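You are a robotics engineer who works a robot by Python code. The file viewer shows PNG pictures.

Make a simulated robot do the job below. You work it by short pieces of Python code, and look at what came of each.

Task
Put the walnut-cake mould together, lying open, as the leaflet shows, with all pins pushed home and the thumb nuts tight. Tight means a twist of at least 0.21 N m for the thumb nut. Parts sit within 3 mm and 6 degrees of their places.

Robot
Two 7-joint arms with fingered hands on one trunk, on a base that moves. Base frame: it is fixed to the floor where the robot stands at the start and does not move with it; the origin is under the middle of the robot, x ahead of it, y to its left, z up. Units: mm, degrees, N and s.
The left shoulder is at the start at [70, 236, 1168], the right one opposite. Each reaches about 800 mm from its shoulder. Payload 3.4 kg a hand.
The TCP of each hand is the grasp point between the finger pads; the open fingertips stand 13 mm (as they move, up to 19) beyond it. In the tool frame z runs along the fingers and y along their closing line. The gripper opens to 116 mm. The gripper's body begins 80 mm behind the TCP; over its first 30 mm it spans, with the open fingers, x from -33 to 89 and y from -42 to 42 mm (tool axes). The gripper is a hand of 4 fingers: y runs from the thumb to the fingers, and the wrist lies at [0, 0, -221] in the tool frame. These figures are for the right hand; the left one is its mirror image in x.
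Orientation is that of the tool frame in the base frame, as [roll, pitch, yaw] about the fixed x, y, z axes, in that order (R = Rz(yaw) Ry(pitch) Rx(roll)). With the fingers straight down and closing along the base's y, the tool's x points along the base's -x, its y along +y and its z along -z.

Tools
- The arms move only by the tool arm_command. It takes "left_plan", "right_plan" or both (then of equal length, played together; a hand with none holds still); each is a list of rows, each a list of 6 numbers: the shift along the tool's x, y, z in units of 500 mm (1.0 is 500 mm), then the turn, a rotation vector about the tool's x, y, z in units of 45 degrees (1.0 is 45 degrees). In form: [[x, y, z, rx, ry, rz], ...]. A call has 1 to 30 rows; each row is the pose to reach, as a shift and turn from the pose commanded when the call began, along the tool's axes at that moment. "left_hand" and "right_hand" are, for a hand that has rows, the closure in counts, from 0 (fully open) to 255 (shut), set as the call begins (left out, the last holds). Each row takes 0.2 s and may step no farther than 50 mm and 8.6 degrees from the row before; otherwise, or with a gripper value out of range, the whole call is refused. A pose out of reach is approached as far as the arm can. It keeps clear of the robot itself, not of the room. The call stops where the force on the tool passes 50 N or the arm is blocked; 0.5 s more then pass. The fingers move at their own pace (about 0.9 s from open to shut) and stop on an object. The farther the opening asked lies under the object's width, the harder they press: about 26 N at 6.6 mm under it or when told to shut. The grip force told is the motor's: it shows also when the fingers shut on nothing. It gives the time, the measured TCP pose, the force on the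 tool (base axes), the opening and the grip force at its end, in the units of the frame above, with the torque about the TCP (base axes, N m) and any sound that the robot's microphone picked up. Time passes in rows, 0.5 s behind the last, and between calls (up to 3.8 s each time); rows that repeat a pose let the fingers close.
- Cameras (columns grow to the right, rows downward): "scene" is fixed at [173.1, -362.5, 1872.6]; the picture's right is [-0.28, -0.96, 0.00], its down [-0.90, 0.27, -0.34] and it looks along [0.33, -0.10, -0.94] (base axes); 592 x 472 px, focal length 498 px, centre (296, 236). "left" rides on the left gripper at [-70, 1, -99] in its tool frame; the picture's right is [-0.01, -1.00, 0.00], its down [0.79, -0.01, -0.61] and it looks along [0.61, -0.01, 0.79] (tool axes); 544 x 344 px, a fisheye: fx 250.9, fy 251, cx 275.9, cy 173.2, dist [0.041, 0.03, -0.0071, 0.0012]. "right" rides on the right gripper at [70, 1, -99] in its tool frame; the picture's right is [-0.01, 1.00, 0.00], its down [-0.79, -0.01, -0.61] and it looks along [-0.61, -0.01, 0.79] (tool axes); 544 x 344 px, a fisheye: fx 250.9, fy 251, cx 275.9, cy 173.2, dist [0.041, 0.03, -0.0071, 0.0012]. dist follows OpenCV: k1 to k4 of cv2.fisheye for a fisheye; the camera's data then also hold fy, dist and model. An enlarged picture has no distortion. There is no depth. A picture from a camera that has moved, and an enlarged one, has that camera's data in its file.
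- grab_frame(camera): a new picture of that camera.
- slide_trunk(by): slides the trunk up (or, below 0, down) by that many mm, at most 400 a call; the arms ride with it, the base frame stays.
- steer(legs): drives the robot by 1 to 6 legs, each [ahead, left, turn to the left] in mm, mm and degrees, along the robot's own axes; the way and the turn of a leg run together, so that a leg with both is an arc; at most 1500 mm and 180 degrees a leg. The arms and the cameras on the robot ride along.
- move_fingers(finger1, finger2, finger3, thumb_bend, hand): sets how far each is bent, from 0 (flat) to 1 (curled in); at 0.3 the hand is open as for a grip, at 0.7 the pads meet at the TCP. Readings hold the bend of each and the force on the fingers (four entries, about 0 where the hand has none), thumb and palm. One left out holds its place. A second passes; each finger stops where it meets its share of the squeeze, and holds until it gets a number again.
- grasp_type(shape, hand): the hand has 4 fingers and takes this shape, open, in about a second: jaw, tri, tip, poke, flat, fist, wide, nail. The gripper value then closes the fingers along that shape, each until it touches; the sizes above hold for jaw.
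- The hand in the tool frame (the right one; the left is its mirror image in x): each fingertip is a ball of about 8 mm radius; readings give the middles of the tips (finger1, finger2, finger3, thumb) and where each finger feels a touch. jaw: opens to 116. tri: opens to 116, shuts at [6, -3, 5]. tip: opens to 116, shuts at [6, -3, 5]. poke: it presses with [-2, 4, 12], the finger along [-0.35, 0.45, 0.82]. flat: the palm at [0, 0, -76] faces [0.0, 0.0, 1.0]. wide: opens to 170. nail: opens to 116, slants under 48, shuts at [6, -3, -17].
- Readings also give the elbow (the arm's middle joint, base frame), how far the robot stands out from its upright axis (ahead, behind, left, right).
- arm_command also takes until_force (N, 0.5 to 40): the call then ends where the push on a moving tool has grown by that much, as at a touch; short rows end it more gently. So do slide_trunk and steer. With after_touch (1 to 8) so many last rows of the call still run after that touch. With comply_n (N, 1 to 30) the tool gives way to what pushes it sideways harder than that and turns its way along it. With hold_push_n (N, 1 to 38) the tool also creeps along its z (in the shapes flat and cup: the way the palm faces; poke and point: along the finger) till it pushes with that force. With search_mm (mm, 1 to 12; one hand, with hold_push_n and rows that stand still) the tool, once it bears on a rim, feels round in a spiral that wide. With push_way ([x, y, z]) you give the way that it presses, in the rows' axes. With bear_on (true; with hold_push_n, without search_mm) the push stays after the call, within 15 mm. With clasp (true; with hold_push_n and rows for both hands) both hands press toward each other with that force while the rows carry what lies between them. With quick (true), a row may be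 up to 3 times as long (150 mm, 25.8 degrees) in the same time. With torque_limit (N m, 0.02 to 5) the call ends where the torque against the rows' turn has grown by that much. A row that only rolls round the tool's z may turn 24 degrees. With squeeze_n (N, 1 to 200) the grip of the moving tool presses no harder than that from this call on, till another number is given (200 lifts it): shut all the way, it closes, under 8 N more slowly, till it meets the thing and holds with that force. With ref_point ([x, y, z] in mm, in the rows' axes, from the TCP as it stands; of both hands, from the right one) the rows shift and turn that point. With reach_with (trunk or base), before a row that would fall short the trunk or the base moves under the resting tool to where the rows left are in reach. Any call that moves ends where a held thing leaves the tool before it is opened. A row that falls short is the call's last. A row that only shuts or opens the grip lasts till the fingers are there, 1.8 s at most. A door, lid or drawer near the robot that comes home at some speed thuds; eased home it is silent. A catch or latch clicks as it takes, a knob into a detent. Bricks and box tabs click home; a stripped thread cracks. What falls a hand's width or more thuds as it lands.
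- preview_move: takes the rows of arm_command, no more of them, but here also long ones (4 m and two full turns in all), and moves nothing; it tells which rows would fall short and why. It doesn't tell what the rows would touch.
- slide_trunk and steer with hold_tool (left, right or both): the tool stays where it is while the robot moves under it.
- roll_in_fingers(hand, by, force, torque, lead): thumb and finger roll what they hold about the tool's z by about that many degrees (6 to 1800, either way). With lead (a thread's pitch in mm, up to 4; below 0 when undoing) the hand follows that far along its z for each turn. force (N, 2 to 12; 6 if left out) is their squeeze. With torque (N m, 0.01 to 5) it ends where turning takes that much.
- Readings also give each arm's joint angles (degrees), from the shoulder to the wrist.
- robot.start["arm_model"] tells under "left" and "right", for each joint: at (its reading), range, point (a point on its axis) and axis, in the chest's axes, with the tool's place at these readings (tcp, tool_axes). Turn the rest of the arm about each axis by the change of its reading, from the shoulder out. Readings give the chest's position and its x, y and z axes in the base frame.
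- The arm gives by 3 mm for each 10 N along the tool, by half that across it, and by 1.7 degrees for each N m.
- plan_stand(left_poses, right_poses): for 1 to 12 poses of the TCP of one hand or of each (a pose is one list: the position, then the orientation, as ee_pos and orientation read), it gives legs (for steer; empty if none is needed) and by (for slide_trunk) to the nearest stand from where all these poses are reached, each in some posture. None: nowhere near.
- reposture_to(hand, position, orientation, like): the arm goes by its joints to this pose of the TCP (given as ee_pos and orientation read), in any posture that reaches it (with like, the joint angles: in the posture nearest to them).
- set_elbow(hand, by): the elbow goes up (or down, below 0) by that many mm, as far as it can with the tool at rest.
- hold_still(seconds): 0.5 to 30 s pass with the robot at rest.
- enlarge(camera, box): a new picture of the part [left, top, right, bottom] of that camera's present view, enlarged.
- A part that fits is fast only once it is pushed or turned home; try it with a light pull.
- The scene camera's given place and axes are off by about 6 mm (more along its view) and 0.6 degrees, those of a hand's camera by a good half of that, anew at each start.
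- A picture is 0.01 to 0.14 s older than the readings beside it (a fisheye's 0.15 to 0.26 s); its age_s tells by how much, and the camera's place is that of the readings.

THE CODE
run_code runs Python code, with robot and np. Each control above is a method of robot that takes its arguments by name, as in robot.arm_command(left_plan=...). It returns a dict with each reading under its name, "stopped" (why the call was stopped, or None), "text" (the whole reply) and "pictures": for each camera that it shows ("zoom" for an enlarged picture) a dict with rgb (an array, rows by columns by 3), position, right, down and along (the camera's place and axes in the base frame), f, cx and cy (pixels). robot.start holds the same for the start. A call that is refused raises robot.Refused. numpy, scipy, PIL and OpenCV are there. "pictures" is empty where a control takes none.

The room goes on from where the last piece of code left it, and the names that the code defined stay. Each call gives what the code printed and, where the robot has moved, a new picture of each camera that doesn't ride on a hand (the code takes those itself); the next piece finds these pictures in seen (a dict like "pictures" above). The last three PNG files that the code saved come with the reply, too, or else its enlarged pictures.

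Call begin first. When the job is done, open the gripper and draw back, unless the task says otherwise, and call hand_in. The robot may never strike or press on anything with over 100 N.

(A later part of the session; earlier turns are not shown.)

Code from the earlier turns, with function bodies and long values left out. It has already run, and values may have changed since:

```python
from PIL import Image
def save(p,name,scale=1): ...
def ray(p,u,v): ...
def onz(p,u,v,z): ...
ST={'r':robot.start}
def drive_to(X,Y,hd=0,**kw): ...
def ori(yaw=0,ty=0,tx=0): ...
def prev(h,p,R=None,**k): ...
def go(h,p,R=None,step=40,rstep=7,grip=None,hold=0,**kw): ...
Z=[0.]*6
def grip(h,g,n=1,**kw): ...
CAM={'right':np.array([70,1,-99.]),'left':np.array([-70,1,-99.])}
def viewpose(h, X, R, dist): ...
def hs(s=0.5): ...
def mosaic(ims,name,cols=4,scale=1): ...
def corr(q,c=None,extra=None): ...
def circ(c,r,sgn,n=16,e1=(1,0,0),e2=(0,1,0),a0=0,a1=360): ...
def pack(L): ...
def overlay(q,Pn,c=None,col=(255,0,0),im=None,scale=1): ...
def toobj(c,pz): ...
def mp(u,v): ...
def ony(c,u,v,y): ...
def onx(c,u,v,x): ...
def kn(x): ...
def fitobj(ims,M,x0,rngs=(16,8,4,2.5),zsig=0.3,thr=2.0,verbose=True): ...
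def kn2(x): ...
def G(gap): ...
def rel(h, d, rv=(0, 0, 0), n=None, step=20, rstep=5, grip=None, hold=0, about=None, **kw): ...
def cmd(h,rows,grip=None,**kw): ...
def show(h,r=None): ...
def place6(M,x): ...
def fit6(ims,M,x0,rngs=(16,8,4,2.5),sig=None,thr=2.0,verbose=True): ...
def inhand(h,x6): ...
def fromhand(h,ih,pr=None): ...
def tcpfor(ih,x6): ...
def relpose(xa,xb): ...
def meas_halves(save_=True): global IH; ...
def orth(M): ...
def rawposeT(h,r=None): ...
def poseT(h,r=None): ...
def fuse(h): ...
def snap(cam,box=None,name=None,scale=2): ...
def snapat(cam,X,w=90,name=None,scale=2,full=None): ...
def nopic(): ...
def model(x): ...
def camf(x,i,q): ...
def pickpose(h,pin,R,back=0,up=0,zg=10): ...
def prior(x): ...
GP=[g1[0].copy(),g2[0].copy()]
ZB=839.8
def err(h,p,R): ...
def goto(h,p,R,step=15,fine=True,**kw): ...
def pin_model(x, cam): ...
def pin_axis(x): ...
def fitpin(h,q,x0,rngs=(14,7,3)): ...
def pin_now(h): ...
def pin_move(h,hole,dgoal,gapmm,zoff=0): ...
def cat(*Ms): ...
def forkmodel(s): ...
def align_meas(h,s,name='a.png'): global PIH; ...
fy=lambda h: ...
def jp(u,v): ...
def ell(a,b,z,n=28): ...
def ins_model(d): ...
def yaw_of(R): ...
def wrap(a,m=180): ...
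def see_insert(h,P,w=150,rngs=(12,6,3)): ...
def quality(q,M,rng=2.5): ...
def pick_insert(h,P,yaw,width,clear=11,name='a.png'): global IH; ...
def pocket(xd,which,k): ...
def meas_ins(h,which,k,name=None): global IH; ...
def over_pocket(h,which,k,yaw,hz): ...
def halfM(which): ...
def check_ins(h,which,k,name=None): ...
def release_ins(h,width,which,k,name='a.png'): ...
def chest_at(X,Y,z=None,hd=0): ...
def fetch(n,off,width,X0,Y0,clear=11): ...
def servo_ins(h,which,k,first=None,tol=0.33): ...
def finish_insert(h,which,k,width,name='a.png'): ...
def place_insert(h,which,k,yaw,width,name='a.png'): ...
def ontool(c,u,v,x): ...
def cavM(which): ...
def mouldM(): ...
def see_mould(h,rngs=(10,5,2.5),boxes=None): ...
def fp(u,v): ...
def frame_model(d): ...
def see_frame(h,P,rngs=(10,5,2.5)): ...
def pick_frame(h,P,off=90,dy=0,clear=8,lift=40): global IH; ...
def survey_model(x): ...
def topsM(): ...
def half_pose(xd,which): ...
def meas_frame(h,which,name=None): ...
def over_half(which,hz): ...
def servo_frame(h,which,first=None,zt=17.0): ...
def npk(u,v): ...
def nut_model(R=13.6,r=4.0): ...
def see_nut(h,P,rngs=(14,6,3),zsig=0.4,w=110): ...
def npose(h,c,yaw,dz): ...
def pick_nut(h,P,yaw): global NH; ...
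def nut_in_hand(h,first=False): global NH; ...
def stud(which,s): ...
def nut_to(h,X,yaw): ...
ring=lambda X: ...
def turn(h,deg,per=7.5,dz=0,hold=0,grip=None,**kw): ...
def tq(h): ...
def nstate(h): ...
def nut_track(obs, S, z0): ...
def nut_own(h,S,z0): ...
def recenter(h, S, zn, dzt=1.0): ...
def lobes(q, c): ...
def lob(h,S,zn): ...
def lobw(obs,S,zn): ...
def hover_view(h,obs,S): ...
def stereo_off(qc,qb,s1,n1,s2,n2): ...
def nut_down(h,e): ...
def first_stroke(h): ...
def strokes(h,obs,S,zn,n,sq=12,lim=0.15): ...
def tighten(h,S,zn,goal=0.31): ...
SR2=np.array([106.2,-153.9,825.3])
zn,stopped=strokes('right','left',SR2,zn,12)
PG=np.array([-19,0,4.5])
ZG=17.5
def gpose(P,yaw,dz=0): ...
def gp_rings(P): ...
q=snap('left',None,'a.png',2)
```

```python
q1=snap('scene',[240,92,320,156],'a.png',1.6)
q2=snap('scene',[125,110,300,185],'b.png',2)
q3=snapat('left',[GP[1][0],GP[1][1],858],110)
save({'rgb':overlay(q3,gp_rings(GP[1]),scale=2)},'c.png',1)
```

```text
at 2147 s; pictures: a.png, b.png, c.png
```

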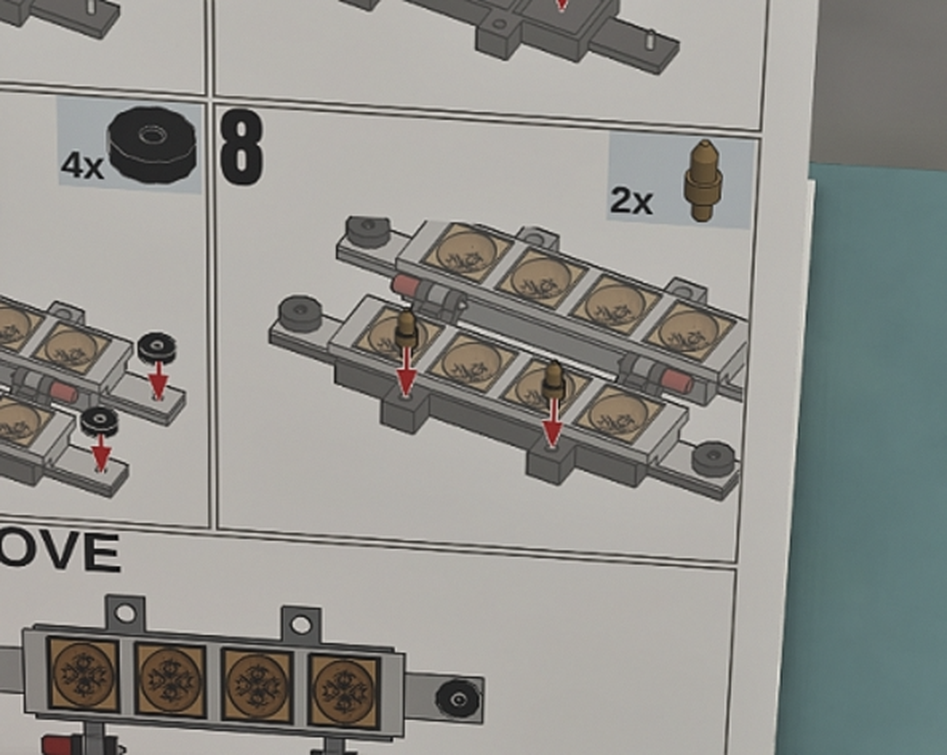

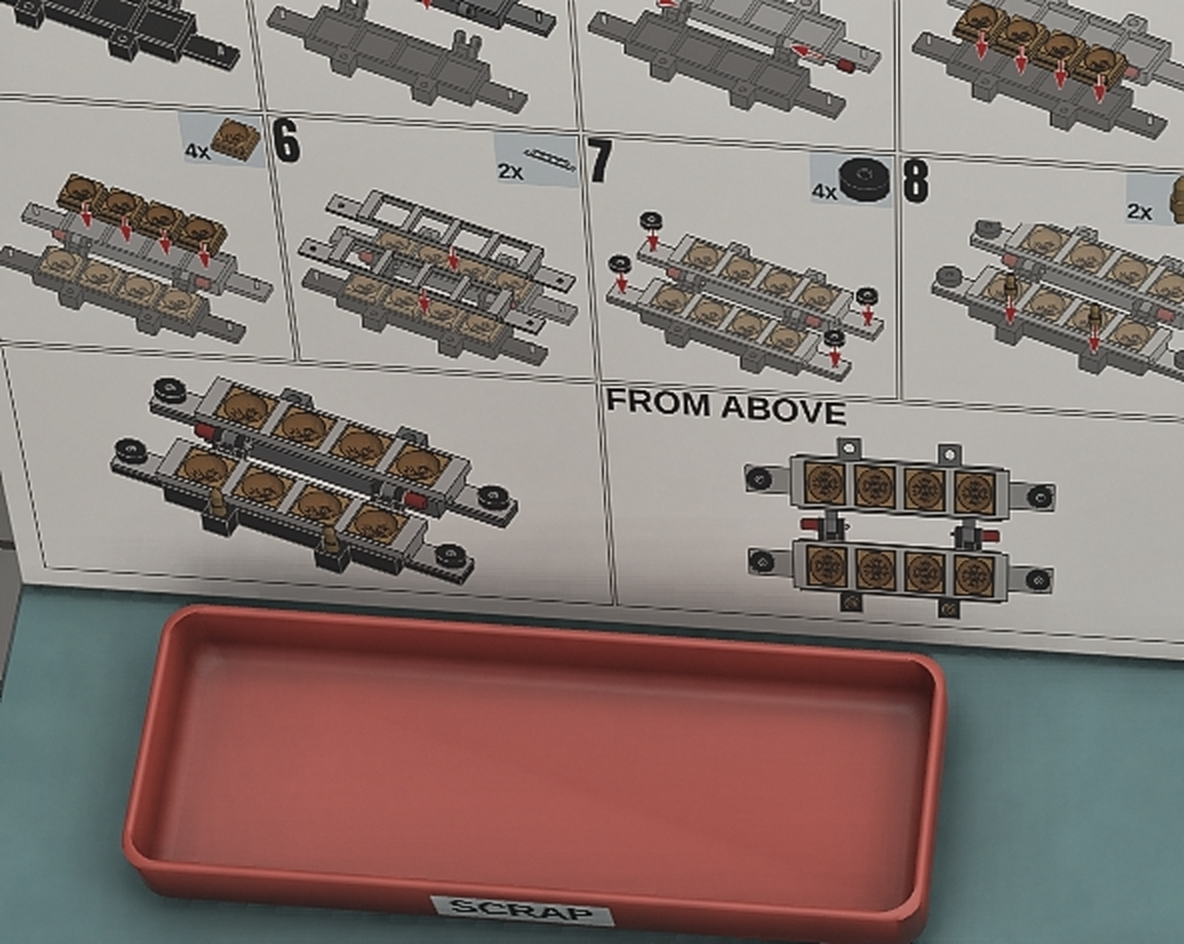

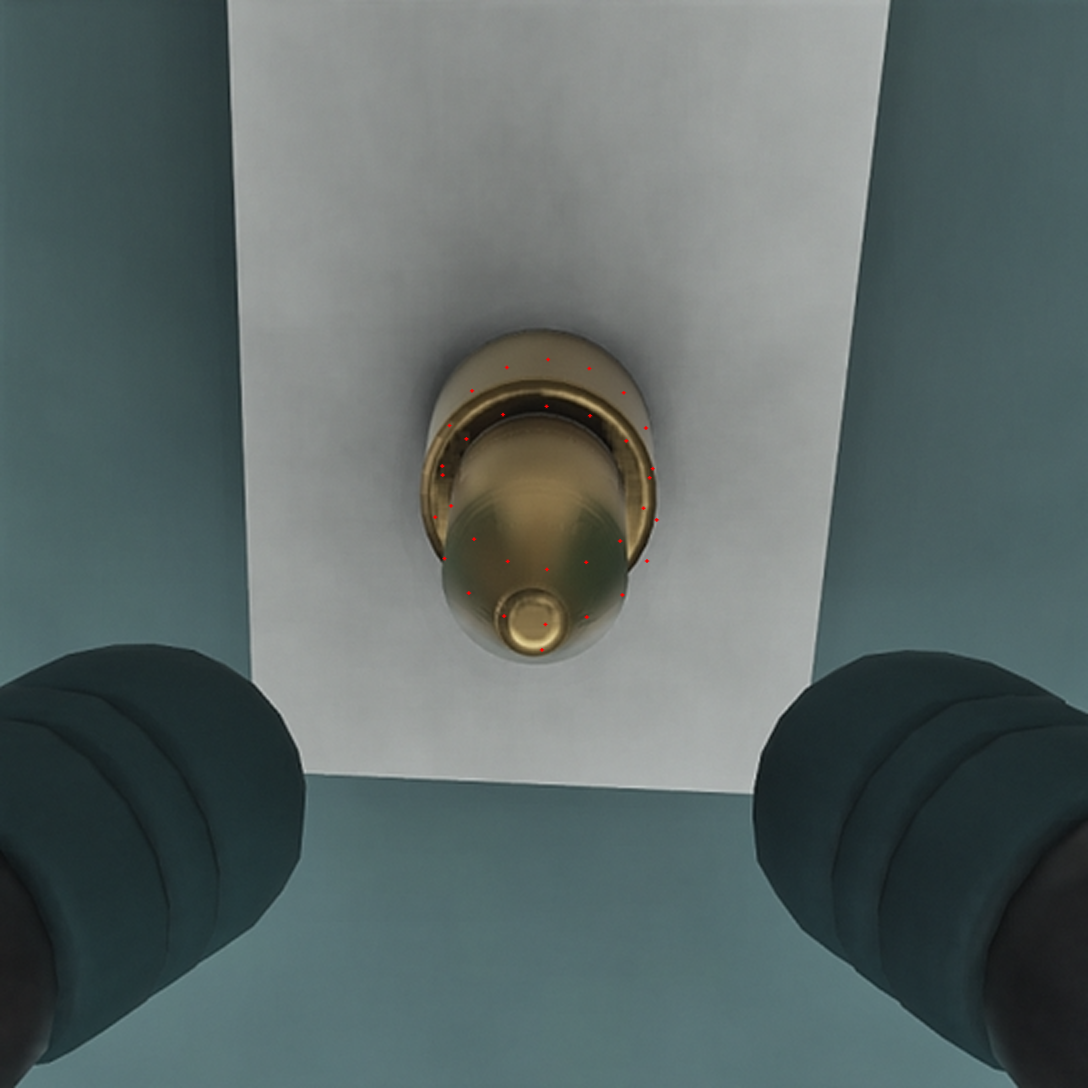

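```python
qa=q3; ca=corr(qa)
print(onz(ca,533/2,622/2,871.5), onz(ca,539/2,491/2,ZB+10), qa['tcp'][0])
P=np.array([-18.8,415.3,871.5])
p,R=gpose(P,90,14); r=goto('left',p,R,step=8,until_force=3); print(r['stopped']); show('left')
qb=snapat('left',[P[0],P[1],858],130)
save({'rgb':overlay(qb,gp_rings(P),scale=2)},'c.png',1); print(qb['tcp'][0])
```

```text
[-18.63 415.83 871.5 ] [-18.57 415.92 849.8 ] [-18.79 395.12 895.23]
None
left T [-17.3 396.  874.9] eul [180.   -0.1 -90.2] F [-0.3  0.4  0.2] M [-0.   -0.03  0.01] gap 22.3 ff [0.0, 0.0, 0.0, 0.1]
[-17.31 395.95 874.94]
at 2149 s; pictures: scene, c.png
```

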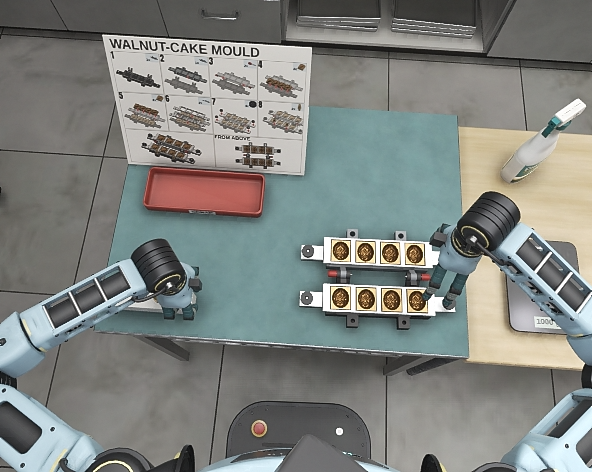

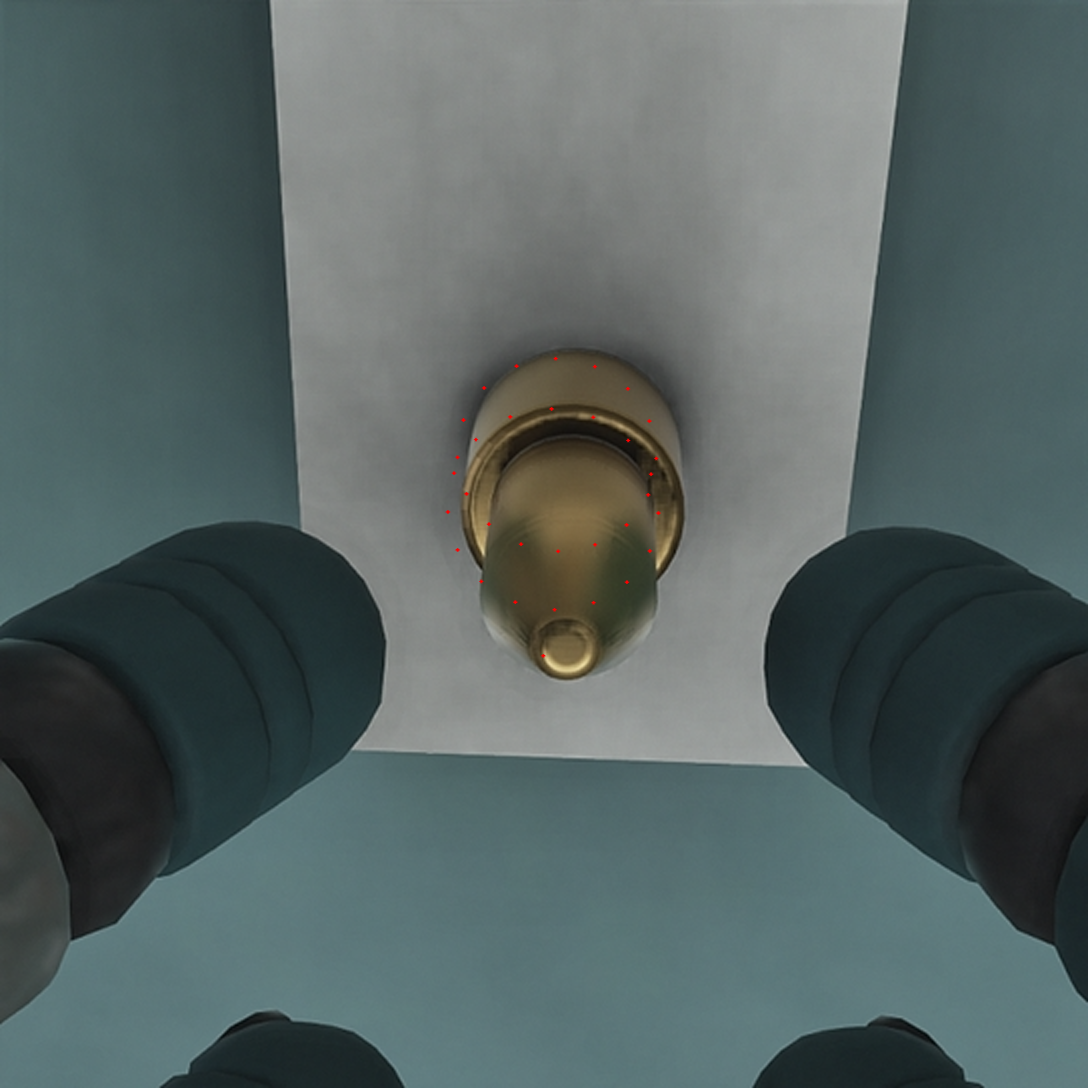

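```python
r=rel('left',[-0.4,0.4,-13.3],step=5,until_force=3); print(r['stopped']); hs(0.6); fuse('left'); show('left')
qb=snapat('left',[P[0],P[1],858],130)
save({'rgb':overlay(qb,gp_rings(P),scale=2)},'c.png',1); print(qb['tcp'][0])
print({k:v for k,v in ST['r'].items() if k.startswith('left') })
```

```text
None
left T [-19.1 397.2 861.3] eul [180.   -0.1 -90.2] F [ 0.7  1.7 -0.1] M [ 0.04 -0.02  0.  ] gap 22.3 ff [0.1, 0.0, 0.1, 0.0]
[-19.15 397.21 861.33]
{'left_ee_pos': [458.1, -217.5, 861.6], 'left_orientation': [-180.0, -0.1, -108.6], 'left_wrist_force': [1.2, 1.4, -0.1], 'left_mean force': [-0.1, -0.11, 0.02], 'left_moment': [0.03, -0.03, 0.0], 'left_finger_gap': 22.3, 'left_finger_force': 0.1, 'left_shape': 'jaw', 'left_bend': [0.62, 0.62, 0.62, 0.63], 'left_finger forces': [0.1, 0.0, 0.1, 0.0, 0.0, 0.1], 'left_fingertips': [[-18.3, 19.0, 5.3], [18.9, 20.0, 5.5], [19.1, -20.3, 5.7], [-18.3, -19.1, 5.2]], 'left_joint angles': [72.9, 68.0, -86.0, 122.5, -101.9, 83.3, 54.9], 'left_elbow': [341.5, 62.9, 1122.2]}
at 2151 s; pictures: scene, c.png
```

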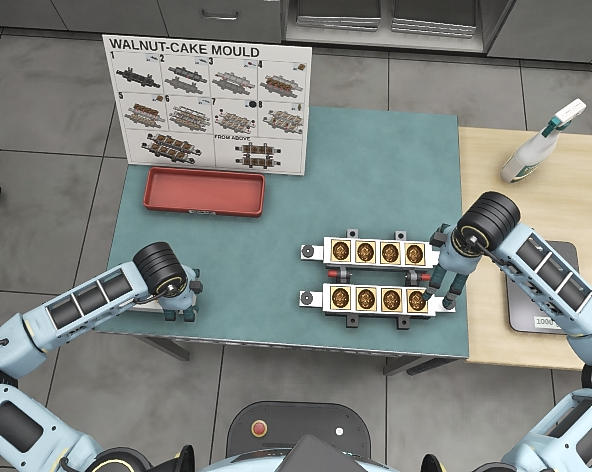

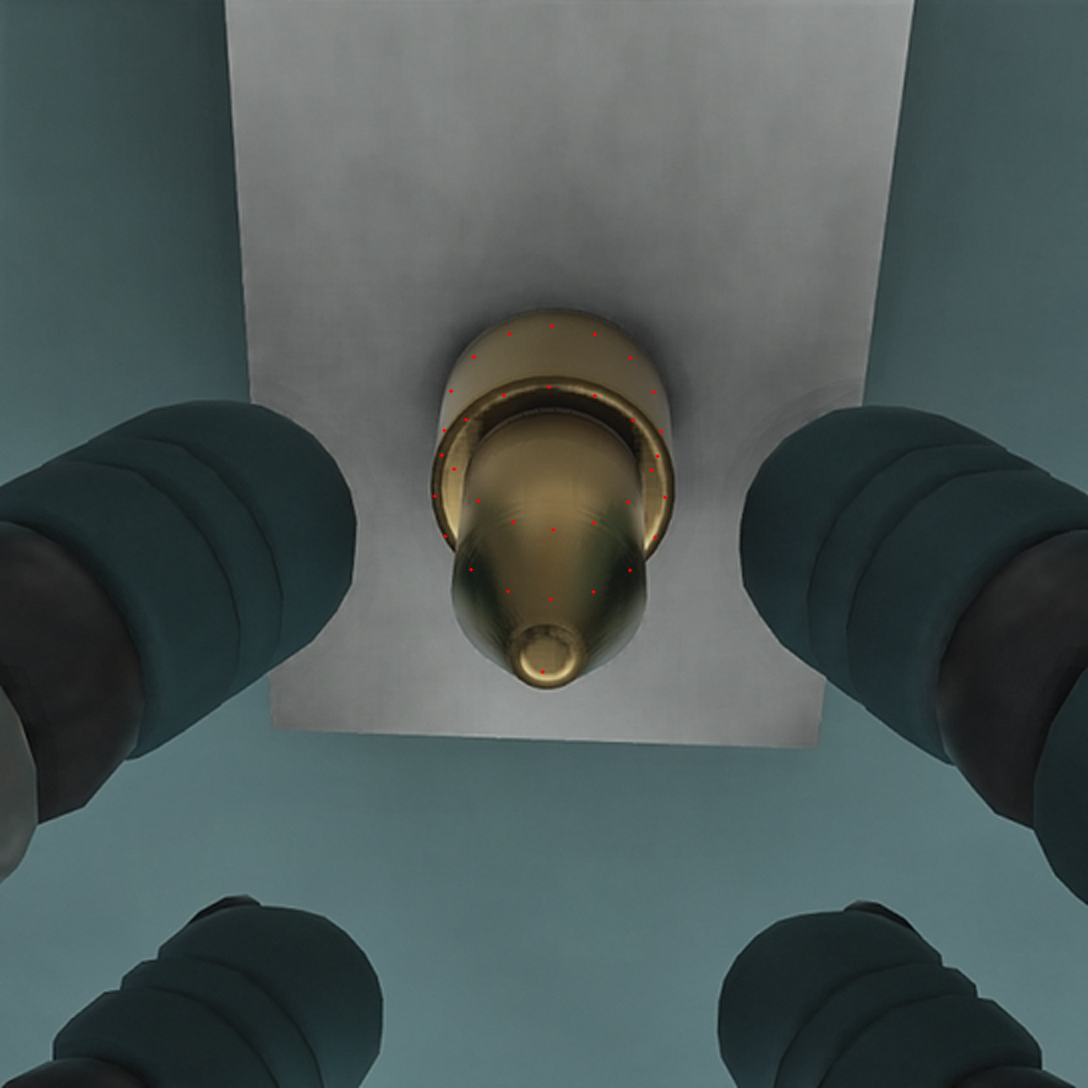

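```python
r=grip('left',255,1,squeeze_n=12); hs(0.8); fuse('left'); show('left'); print(r['text'][-600:])
qb=snapat('left',[P[0],P[1],858],130)
save({'rgb':overlay(qb,gp_rings(P),scale=2)},'c.png',1); print(qb['tcp'][0]); print(ST['r']['left_fingertips'])
```

```text
left T [-19.1 397.3 861.1] eul [180.   -0.1 -90.2] F [1.3 0.2 0.6] M [-0.04 -0.01 -0.02] gap 3.4 ff [11.1, 0.0, 0.0, 0.1]
bend: [0.3, 0.3, 0.3, 0.3]
right_finger forces: [0.1, 0.1, 0.0, 0.1, 0.0, 0.0]
right_fingertips: [[19.0, 65.5, 3.7], [-19.1, 66.2, 5.1], [-19.5, -66.3, 4.8], [18.0, -66.1, 4.9]]
right_joint angles: [74.5, 58.8, -65.7, 109.9, -93.9, 102.7, 63.7]
right_elbow: [82.0, -836.5, 1129.4]
left joints allow a turn about the tool's z of: [220.0, -110.0]
trunk travel left (down, up): [-667.0, 273.0]
robot x, y, heading: [7.6, -327.4, -18.4]
stands out: [531.0, 263.0, 544.0, 529.0]
chest position: [11.3, -329.8, 1160.0]
chest axes: [[0.9482, -0.3175, -0.0025], [0.3175, 0.9482, 0.0], [0.0024, -0.0008, 1.0]]
[-19.06 397.28 861.14]
[[-19.4, 12.1, 4.4], [18.2, 4.9, 4.5], [18.8, -5.8, 3.5], [-17.5, -9.9, 4.1]]
at 2153 s; pictures: scene, c.png
```

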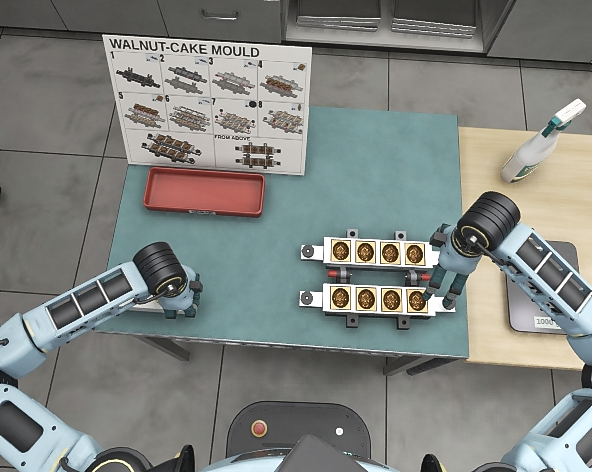

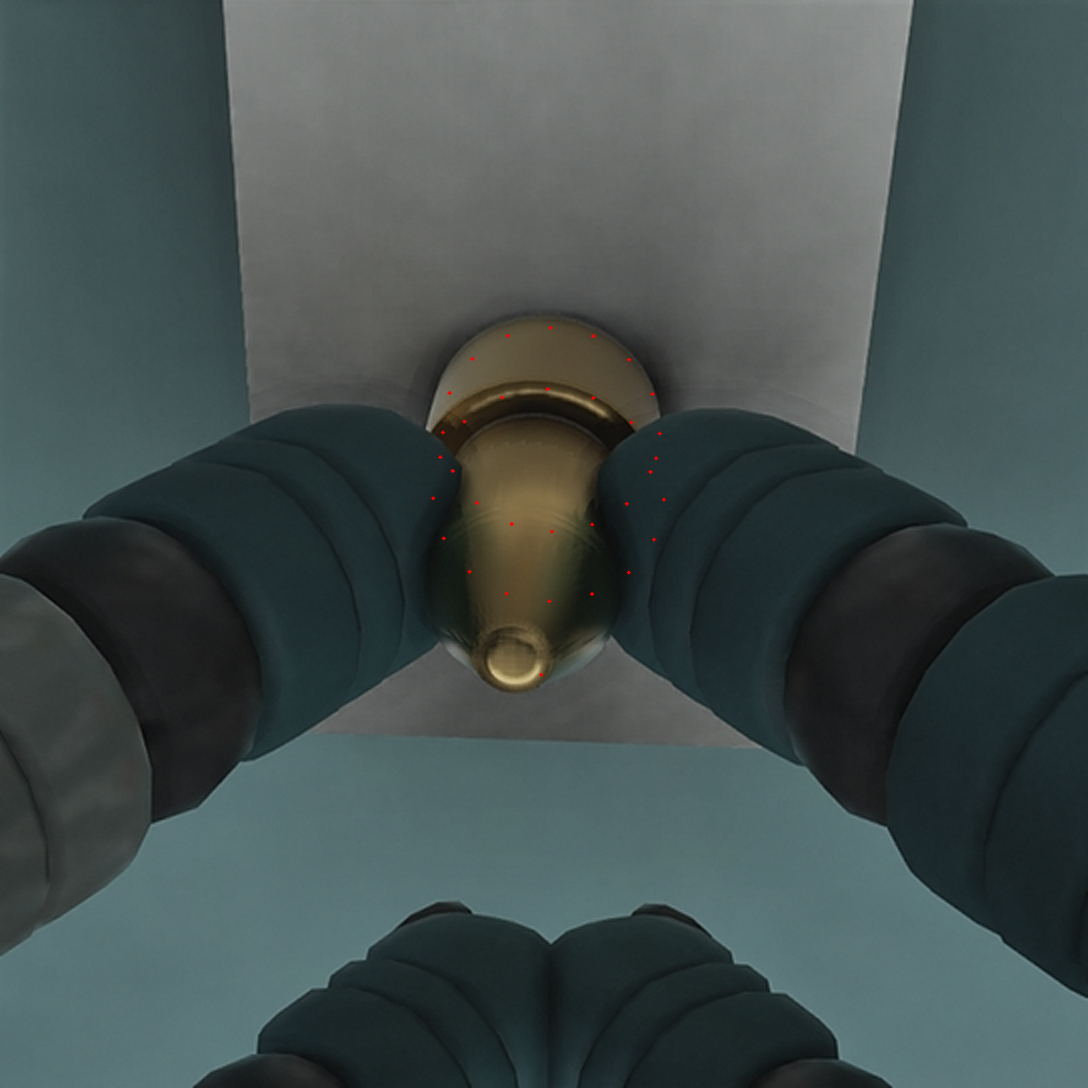

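```python
r=rel('left',[1.1,0,0],n=2); hs(0.8); fuse('left'); show('left')
qb=snapat('left',[P[0],P[1],858],130)
save({'rgb':overlay(qb,gp_rings(P),scale=2)},'c.png',1); print(qb['tcp'][0]); print(ST['r']['left_fingertips'], ST['r']['left_mean force'])
```

```text
left T [-17.9 397.  861.7] eul [-180.    -0.1  -90.2] F [-0.2 -0.8  1.1] M [0.01 0.01 0.03] gap 3.4 ff [11.4, 0.1, 0.1, 0.0]
[-17.88 397.02 861.73]
[[-19.4, 12.1, 4.4], [18.2, 4.9, 4.5], [18.8, -5.8, 3.5], [-17.5, -9.9, 4.1]] [-0.13, -0.04, 0.46]
at 2155 s; pictures: scene, c.png
```

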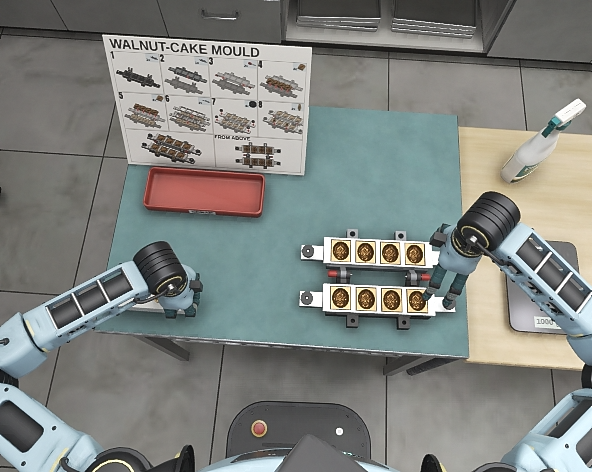

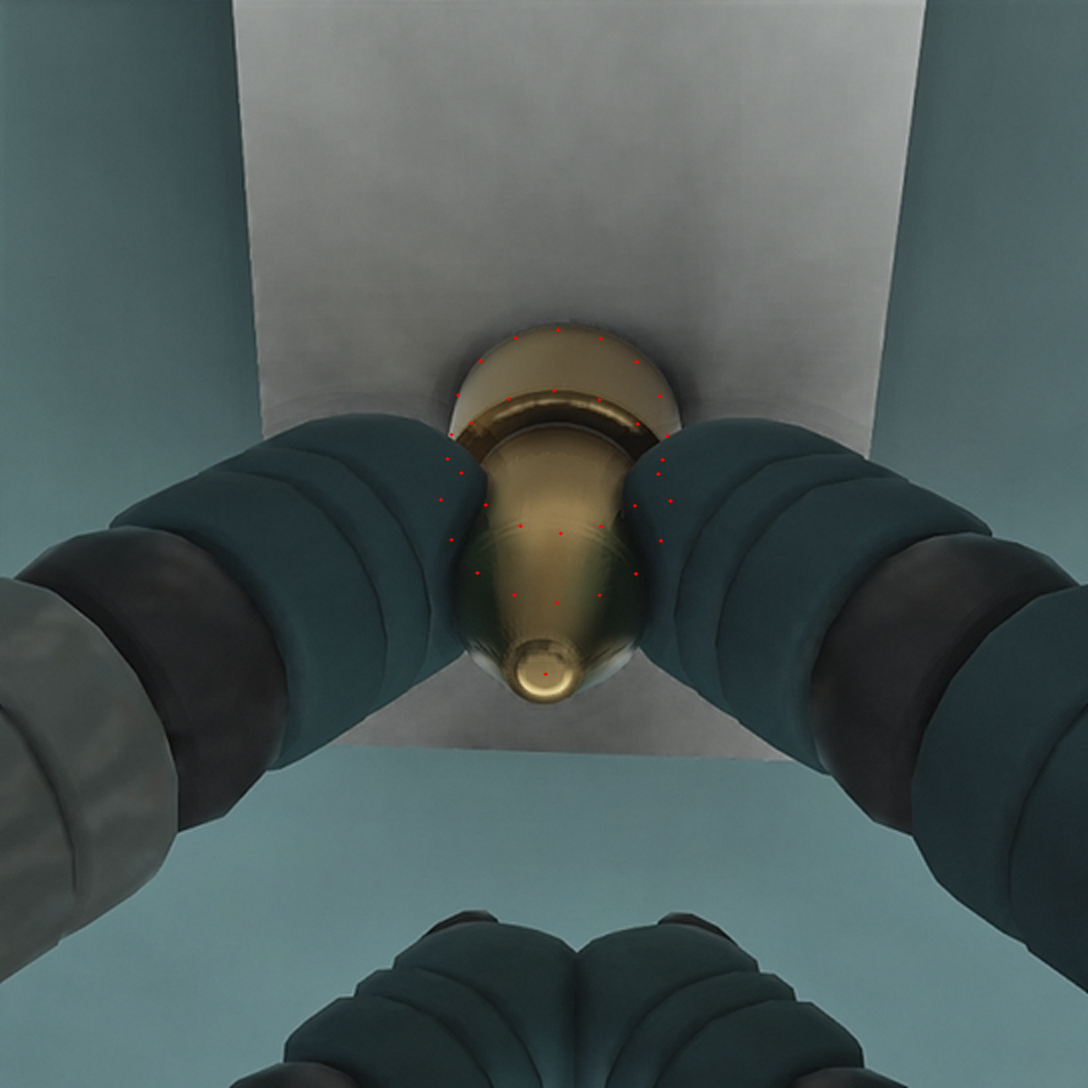

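```python
r=rel('left',[0,0,12],step=3,until_force=4); print(r['stopped']); hs(0.6); show('left')
qb1=snapat('left',poseT('left')[0]+poseT('left')[1]@PG,130)
if not r['stopped']:
    r=rel('left',[0,0,33],step=6,until_force=4); print(r['stopped']); hs(0.6); show('left')
qb2=snapat('left',poseT('left')[0]+poseT('left')[1]@PG,130)
mosaic([qb1['rgb'],qb2['rgb']],'c.png',2,1.4); print(ST['r']['left_fingertips'], ST['r']['left_mean force'])
```

```text
None
left T [-19.3 396.3 874.7] eul [-180.    -0.1  -90.2] F [ 0.3 -0.4 -0.3] M [-0.01  0.02  0.02] gap 3.4 ff [11.2, 0.0, 0.1, 0.0]
None
left T [-18.5 394.6 906.8] eul [-180.    -0.1  -90.2] F [ 0.   0.6 -0.5] M [-0.03  0.02 -0.03] gap 3.4 ff [11.2, 0.0, 0.0, 0.0]
[[-19.4, 12.1, 4.4], [18.2, 4.9, 4.5], [18.8, -5.8, 3.5], [-17.5, -9.9, 4.1]] [-0.13, 0.36, -0.44]
at 2160 s; pictures: scene, c.png
```

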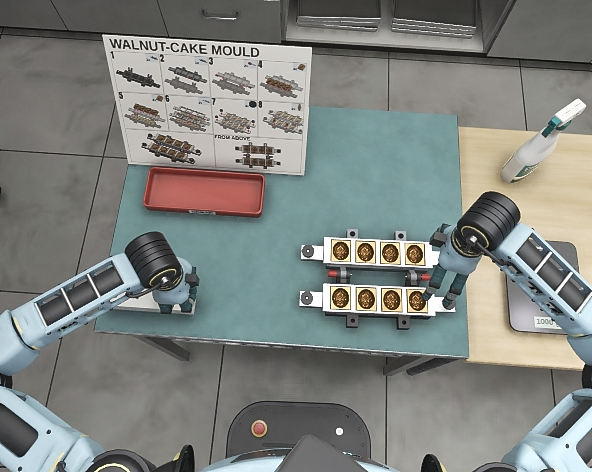

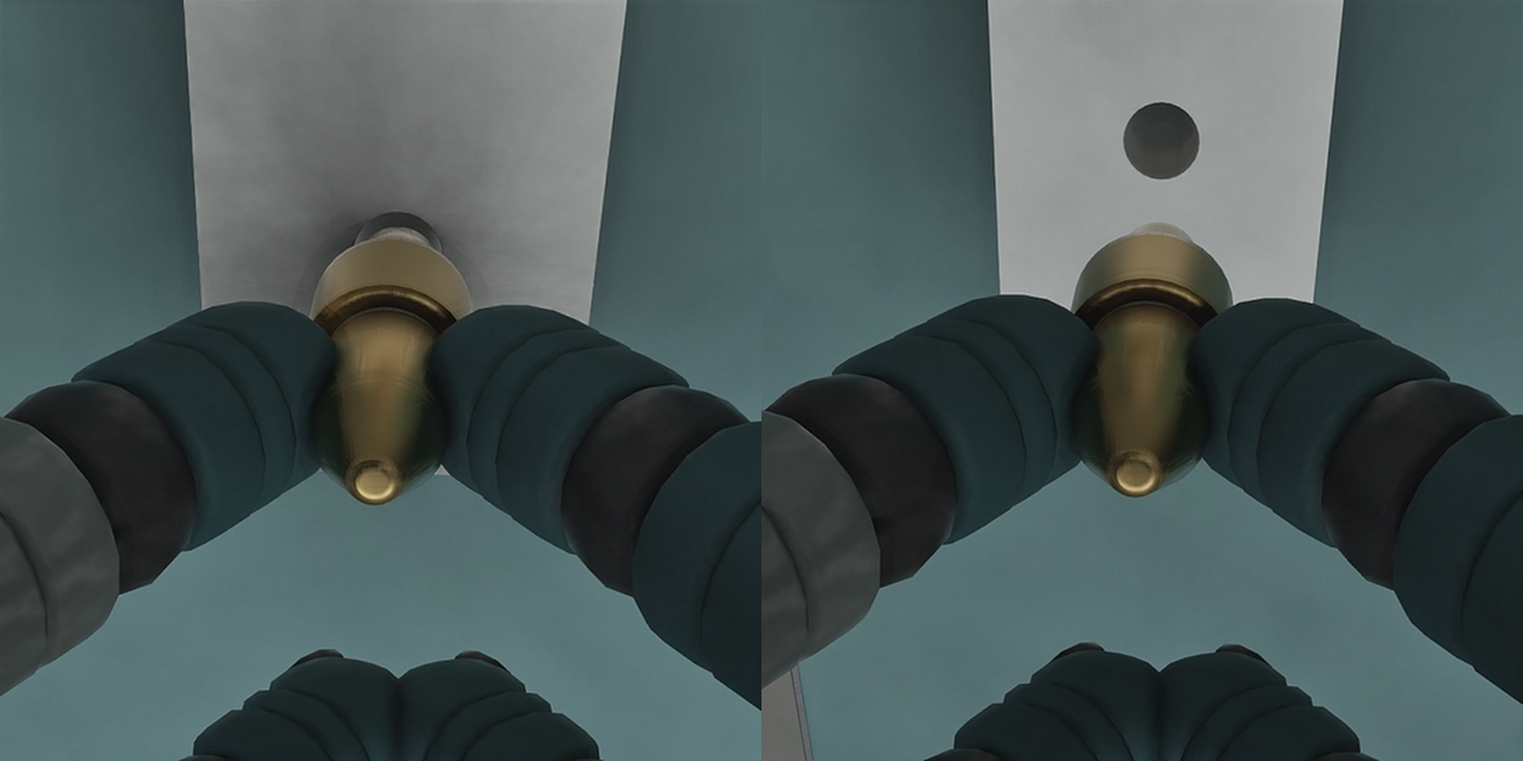

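```python
r=rel('left',[0,0,45],step=15); hs(0.5); show('left')
GH=[np.array([-43.7,-56.4,823.5]),np.array([-43.7,52,823.5])]
def hpose(H,yaw,dz): R=ori(yaw); return np.array([H[0],H[1],823.5+ZG+dz])-R@PG,R
for H in GH:
    for yaw in (0,20):
        p,R=hpose(H,yaw,30); print(H,yaw,p.round(0),prev('left',p,R))
for yaw in (80,90,110):
    for ty in (-15,0):
        R=ori(yaw,ty); p=viewpose('right',GH[0]+[0,0,10],R,230); print(yaw,ty,p.round(0),(p+R@CAM['right']).round(0),prev('right',p,R))
```

```text
left T [-20.1 396.1 952.2] eul [-180.    -0.1  -90.2] F [ 0.7  0.8 -0.7] M [-0.01 -0.03  0.01] gap 3.4 ff [11.0, 0.0, 0.0, 0.0]
[-43.7 -56.4 823.5] 0 [-63. -56. 876.] left hand would fall short: row 13 (row 13: joint 2 at its end (1 is at the shoulder); short by 7.0 mm and 1.0 degrees; no clear posture reaches the last pose from here; it does with the base -71.0 mm ahead and -71.0 to the left; it does with the tool turned by [-14.0, 5.0, 0.0] degrees about the base axes; with reach_with the robot looks for a place from which the rows are in reach)
left fingertips at the last pose, as now bent (base frame): [[298.0, -629.0, 871.0], [260.0, -624.0, 871.0], [257.0, -634.0, 871.0], [290.0, -650.0, 871.0]]
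[-43.7 -56.4 823.5] 20 [-62. -63. 876.] left hand would fall short: row 12 (row 12: joint 2 at its end (1 is at the shoulder); short by 15.0 mm and 2.0 degrees; no clear posture reaches the last pose from here; it does with the base -71.0 mm ahead and -71.0 to the left; it does with the tool turned by [-15.0, 0.0, 0.0] degrees about the base axes; with reach_with the robot looks for a place from which the rows are in reach)
left fingertips at the last pose, as now bent (base frame): [[294.0, -629.0, 871.0], [256.0, -637.0, 871.0], [257.0, -648.0, 871.0], [294.0, -651.0, 871.0]]
[-43.7  52.  823.5] 0 [-63.  52. 876.] every row is in reach
left fingertips at the last pose, as now bent (base frame): [[332.0, -526.0, 871.0], [294.0, -521.0, 871.0], [291.0, -532.0, 871.0], [325.0, -547.0, 871.0]]
[-43.7  52.  823.5] 20 [-62.  46. 876.] every row is in reach
left fingertips at the last pose, as now bent (base frame): [[328.0, -526.0, 871.0], [291.0, -534.0, 871.0], [291.0, -545.0, 871.0], [328.0, -548.0, 871.0]]
80 -15 [ -60. -144.  895.] [ -78. -236.  973.] every row is in reach
right fingertips at the last pose, as now bent (base frame): [[181.0, -702.0, 886.0], [199.0, -670.0, 895.0], [315.0, -733.0, 895.0], [298.0, -764.0, 885.0]]
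80 0 [ -57. -125.  916.] [ -70. -194. 1015.] every row is in reach
right fingertips at the last pose, as now bent (base frame): [[189.0, -687.0, 912.0], [207.0, -654.0, 911.0], [323.0, -717.0, 911.0], [306.0, -749.0, 911.0]]
90 -15 [ -45. -146.  895.] [ -46. -239.  973.] every row is in reach
right fingertips at the last pose, as now bent (base frame): [[193.0, -721.0, 886.0], [205.0, -685.0, 895.0], [330.0, -727.0, 895.0], [319.0, -761.0, 885.0]]
90 0 [ -45. -127.  916.] [ -46. -197. 1015.] every row is in reach
right fingertips at the last pose, as now bent (base frame): [[199.0, -704.0, 912.0], [211.0, -668.0, 911.0], [336.0, -710.0, 911.0], [324.0, -745.0, 911.0]]
110 -15 [ -14. -141.  895.] [  17. -229.  973.] every row is in reach
right fingertips at the last pose, as now bent (base frame): [[227.0, -749.0, 886.0], [226.0, -712.0, 895.0], [358.0, -709.0, 895.0], [359.0, -744.0, 885.0]]
110 0 [ -21. -123.  916.] [   2. -189. 1015.] every row is in reach
right fingertips at the last pose, as now bent (base frame): [[226.0, -732.0, 912.0], [225.0, -694.0, 911.0], [357.0, -690.0, 910.0], [358.0, -727.0, 911.0]]
at 2161 s; pictures: scene
```

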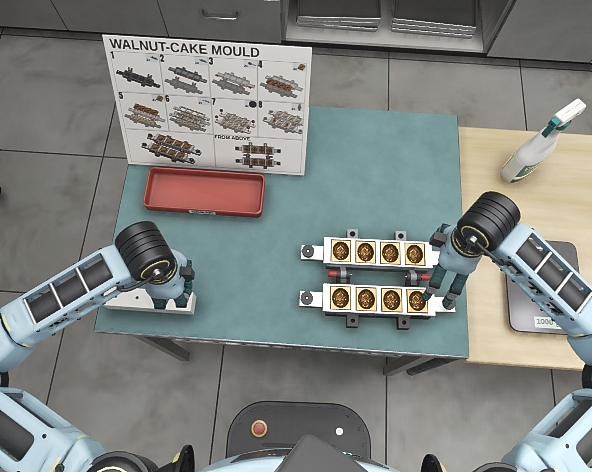

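```python
r=drive_to(-440,30,0); hs(0.5); show('left'); show('right')
p,R=hpose(GH[0],0,100); print(prev('left',p,R)); p2,R2=hpose(GH[0],0,0); print(prev('left',p2,R2))
Rv=ori(90,-20); pv=viewpose('right',GH[0]+[0,0,10],Rv,260); print(pv,(pv+Rv@CAM['right']),prev('right',pv,Rv))
```

```text
base (array([-438.46,   31.19]), 0.0) None
left T [-47.1 276.3 950.4] eul [179.9  -0.1 -90. ] F [ 0.1  0.3 -0.6] M [ 0.01 -0.03 -0.01] gap 3.4 ff [11.1, 0.0, 0.0, 0.0]
right T [  12.3 -222.8  972.8] eul [-179.9    0.3 -104.9] F [ 0.9  0.2 -0.4] M [-0.02  0.03  0.01] gap 115.4 ff [0.0, 0.0, 0.0, 0.0]
every row is in reach
left fingertips at the last pose, as now bent (base frame): [[296.0, -629.0, 942.0], [258.0, -624.0, 942.0], [255.0, -634.0, 942.0], [288.0, -650.0, 942.0]]
every row is in reach
left fingertips at the last pose, as now bent (base frame): [[296.0, -629.0, 842.0], [258.0, -624.0, 842.0], [255.0, -634.0, 842.0], [288.0, -650.0, 842.0]]
[ -45.3  -176.05  903.18] [ -46.3  -275.69  972.27] every row is in reach
right fingertips at the last pose, as now bent (base frame): [[183.0, -748.0, 891.0], [195.0, -713.0, 903.0], [320.0, -755.0, 903.0], [309.0, -788.0, 891.0]]
at 2164 s; pictures: scene
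```

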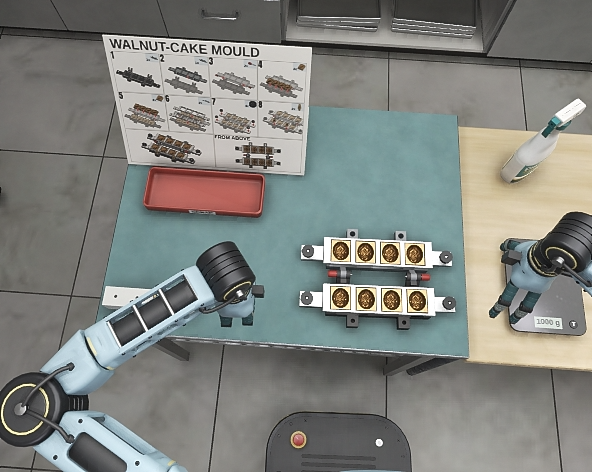

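```python
p,R=hpose(GH[0],0,100); r=go('left',p,R,step=30,rstep=6); print(r['stopped']); hs(0.5); show('left')
Rv=ori(90,-22); pv=viewpose('right',GH[0]+[0,0,10],Rv,270); r=go('right',pv,Rv,step=25,until_force=8); print(r['stopped']); hs(0.5); show('right')
p,R=hpose(GH[0],0,35); r=goto('left',p,R,step=15,until_force=3); print(r['stopped']); show('left')
qc=snapat('left',GH[0]+[0,0,25],150); qb=snapat('right',GH[0]+[0,0,25],90)
ring=pack(circ(GH[0],4.53,0,16))[0]
mosaic([overlay(qc,ring),overlay(qb,ring)],'c.png',2,1.4); snap('right',None,'b.png',2);
```

```text
None
left T [-62.8 -58.4 945.4] eul [180.    0.  179.8] F [-0.  -0.2  0.8] M [-0.01  0.01 -0.03] gap 3.4 ff [10.9, 0.1, 0.0, 0.0]
None
right T [ -46.2 -186.1  905.8] eul [179.9  21.9 -89.9] F [-0.1  1.2  0.4] M [ 0.    0.   -0.01] gap 115.4 ff [0.0, 0.0, 0.0, 0.0]
None
left T [-63.1 -55.1 881.8] eul [180.    0.1 179.8] F [ 0.4 -0.2 -0.6] M [-0.03 -0.02 -0.01] gap 3.4 ff [11.2, 0.0, 0.1, 0.1]
at 2177 s; pictures: scene, c.png, b.png
```

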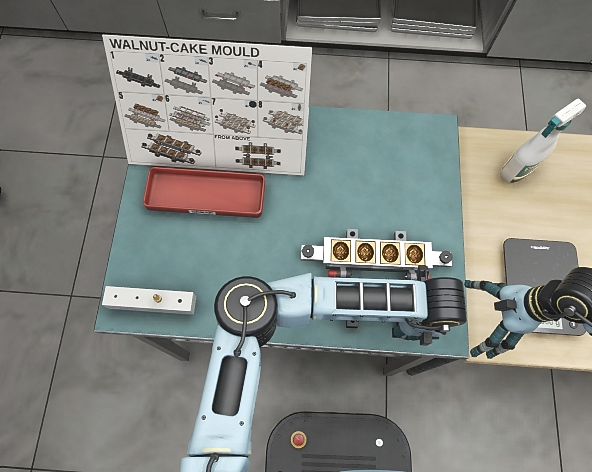

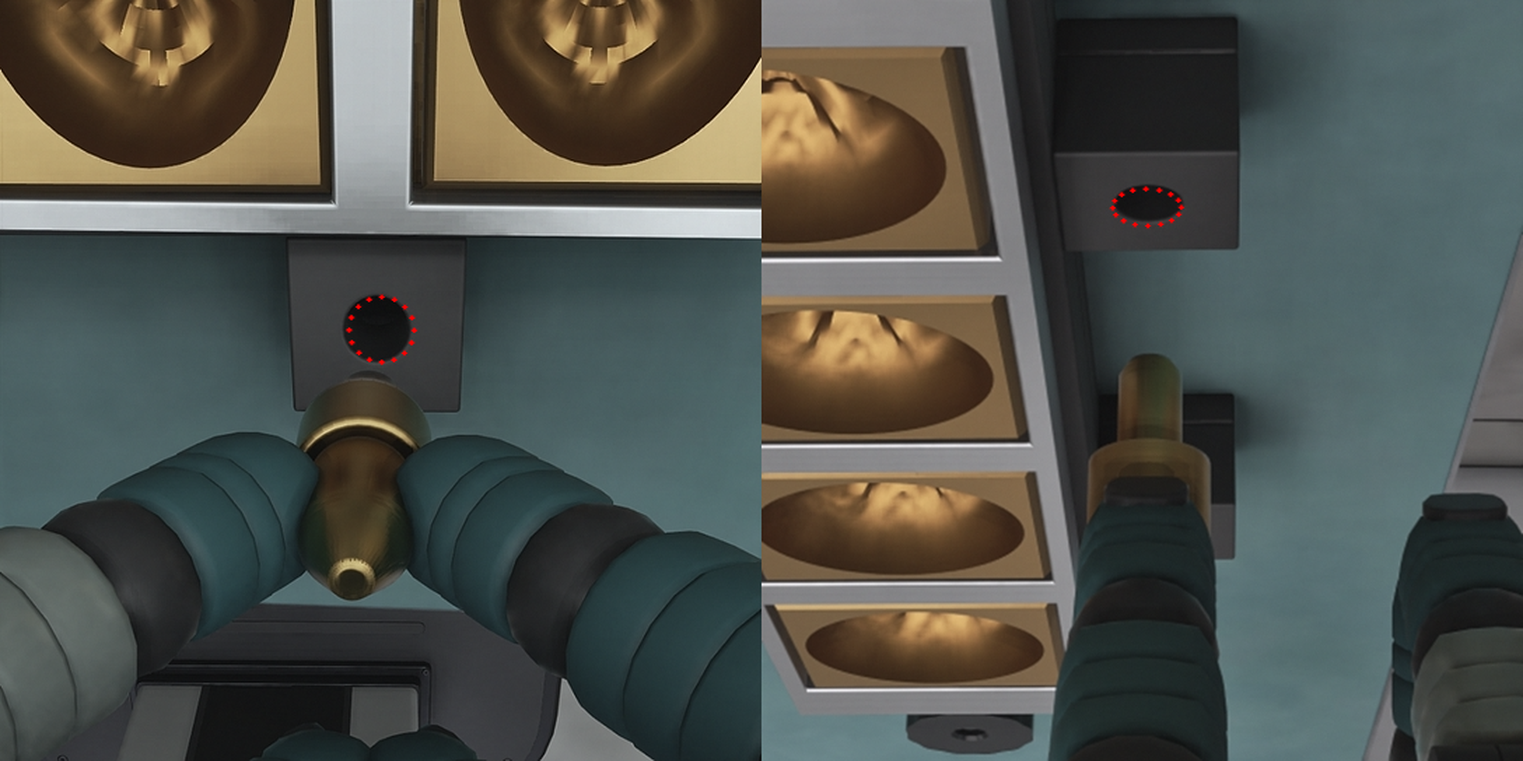

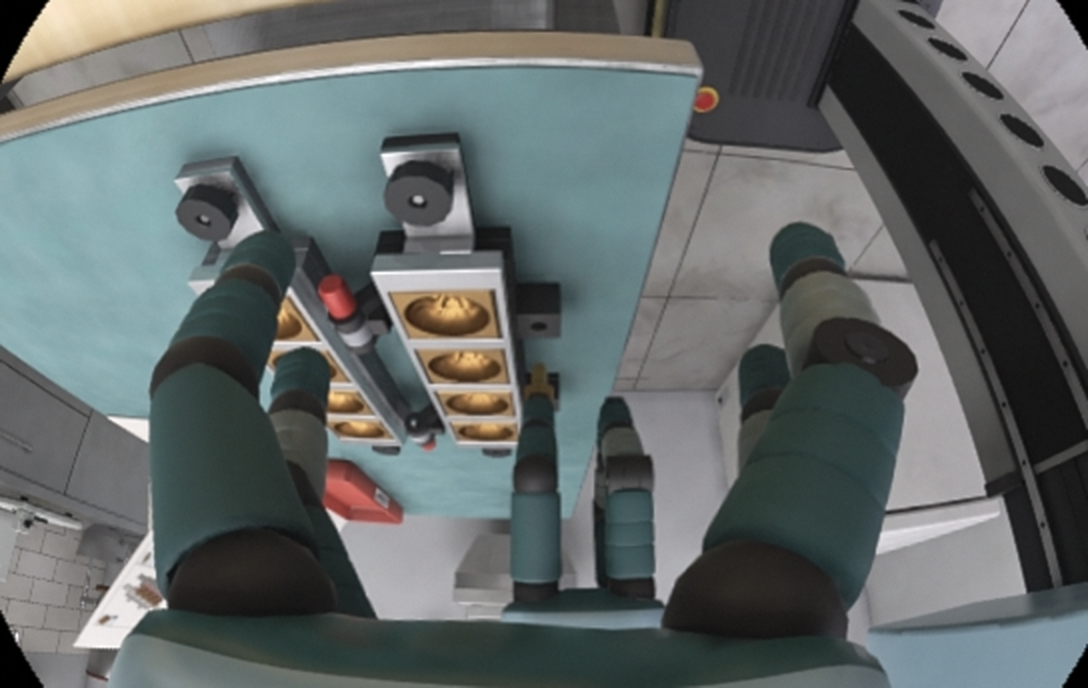

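```python
def ony(c,u,v,ax,val):
    o,d=ray(c,u,v); return o+d*(val-o[ax])/d[ax]
d,st=stereo_off(qc,qb,(378,328),(373,390),(1147,203),(1150,366))
tip=st+d
print('nose',ony(corr(qc),351/1.4,578/1.4,0,tip[0]),'collar',ony(corr(qc),364/1.4,470/1.4,0,tip[0]))
r=rel('left',[-d[0],-d[1],-(d[2]-5)],step=6,until_force=2.5); print(r['stopped']); hs(0.6); show('left')
qc=snapat('left',GH[0]+[0,0,18],130); qb=snapat('right',GH[0]+[0,0,12],60)
mosaic([qc['rgb'],qb['rgb']],'c.png',2,1.4)
```

```text
(array([-43.64, -55.86, 822.44]), [0.04837901360294892, 0.04837901360288421]) (array([-43.81, -55.44, 846.54]), [0.3932544115692323, 0.3932544115691937]) [-0.17  0.42 24.11]
nose [-43.81 -54.2  892.07] collar [-43.81 -54.89 868.75]
None
left T [-62.1 -55.1 860.5] eul [180.    0.  179.8] F [ 0.4  0.8 -0.9] M [-0.    0.04 -0.02] gap 3.4 ff [11.2, 0.0, 0.0, 0.0]
at 2179 s; pictures: scene, c.png
```

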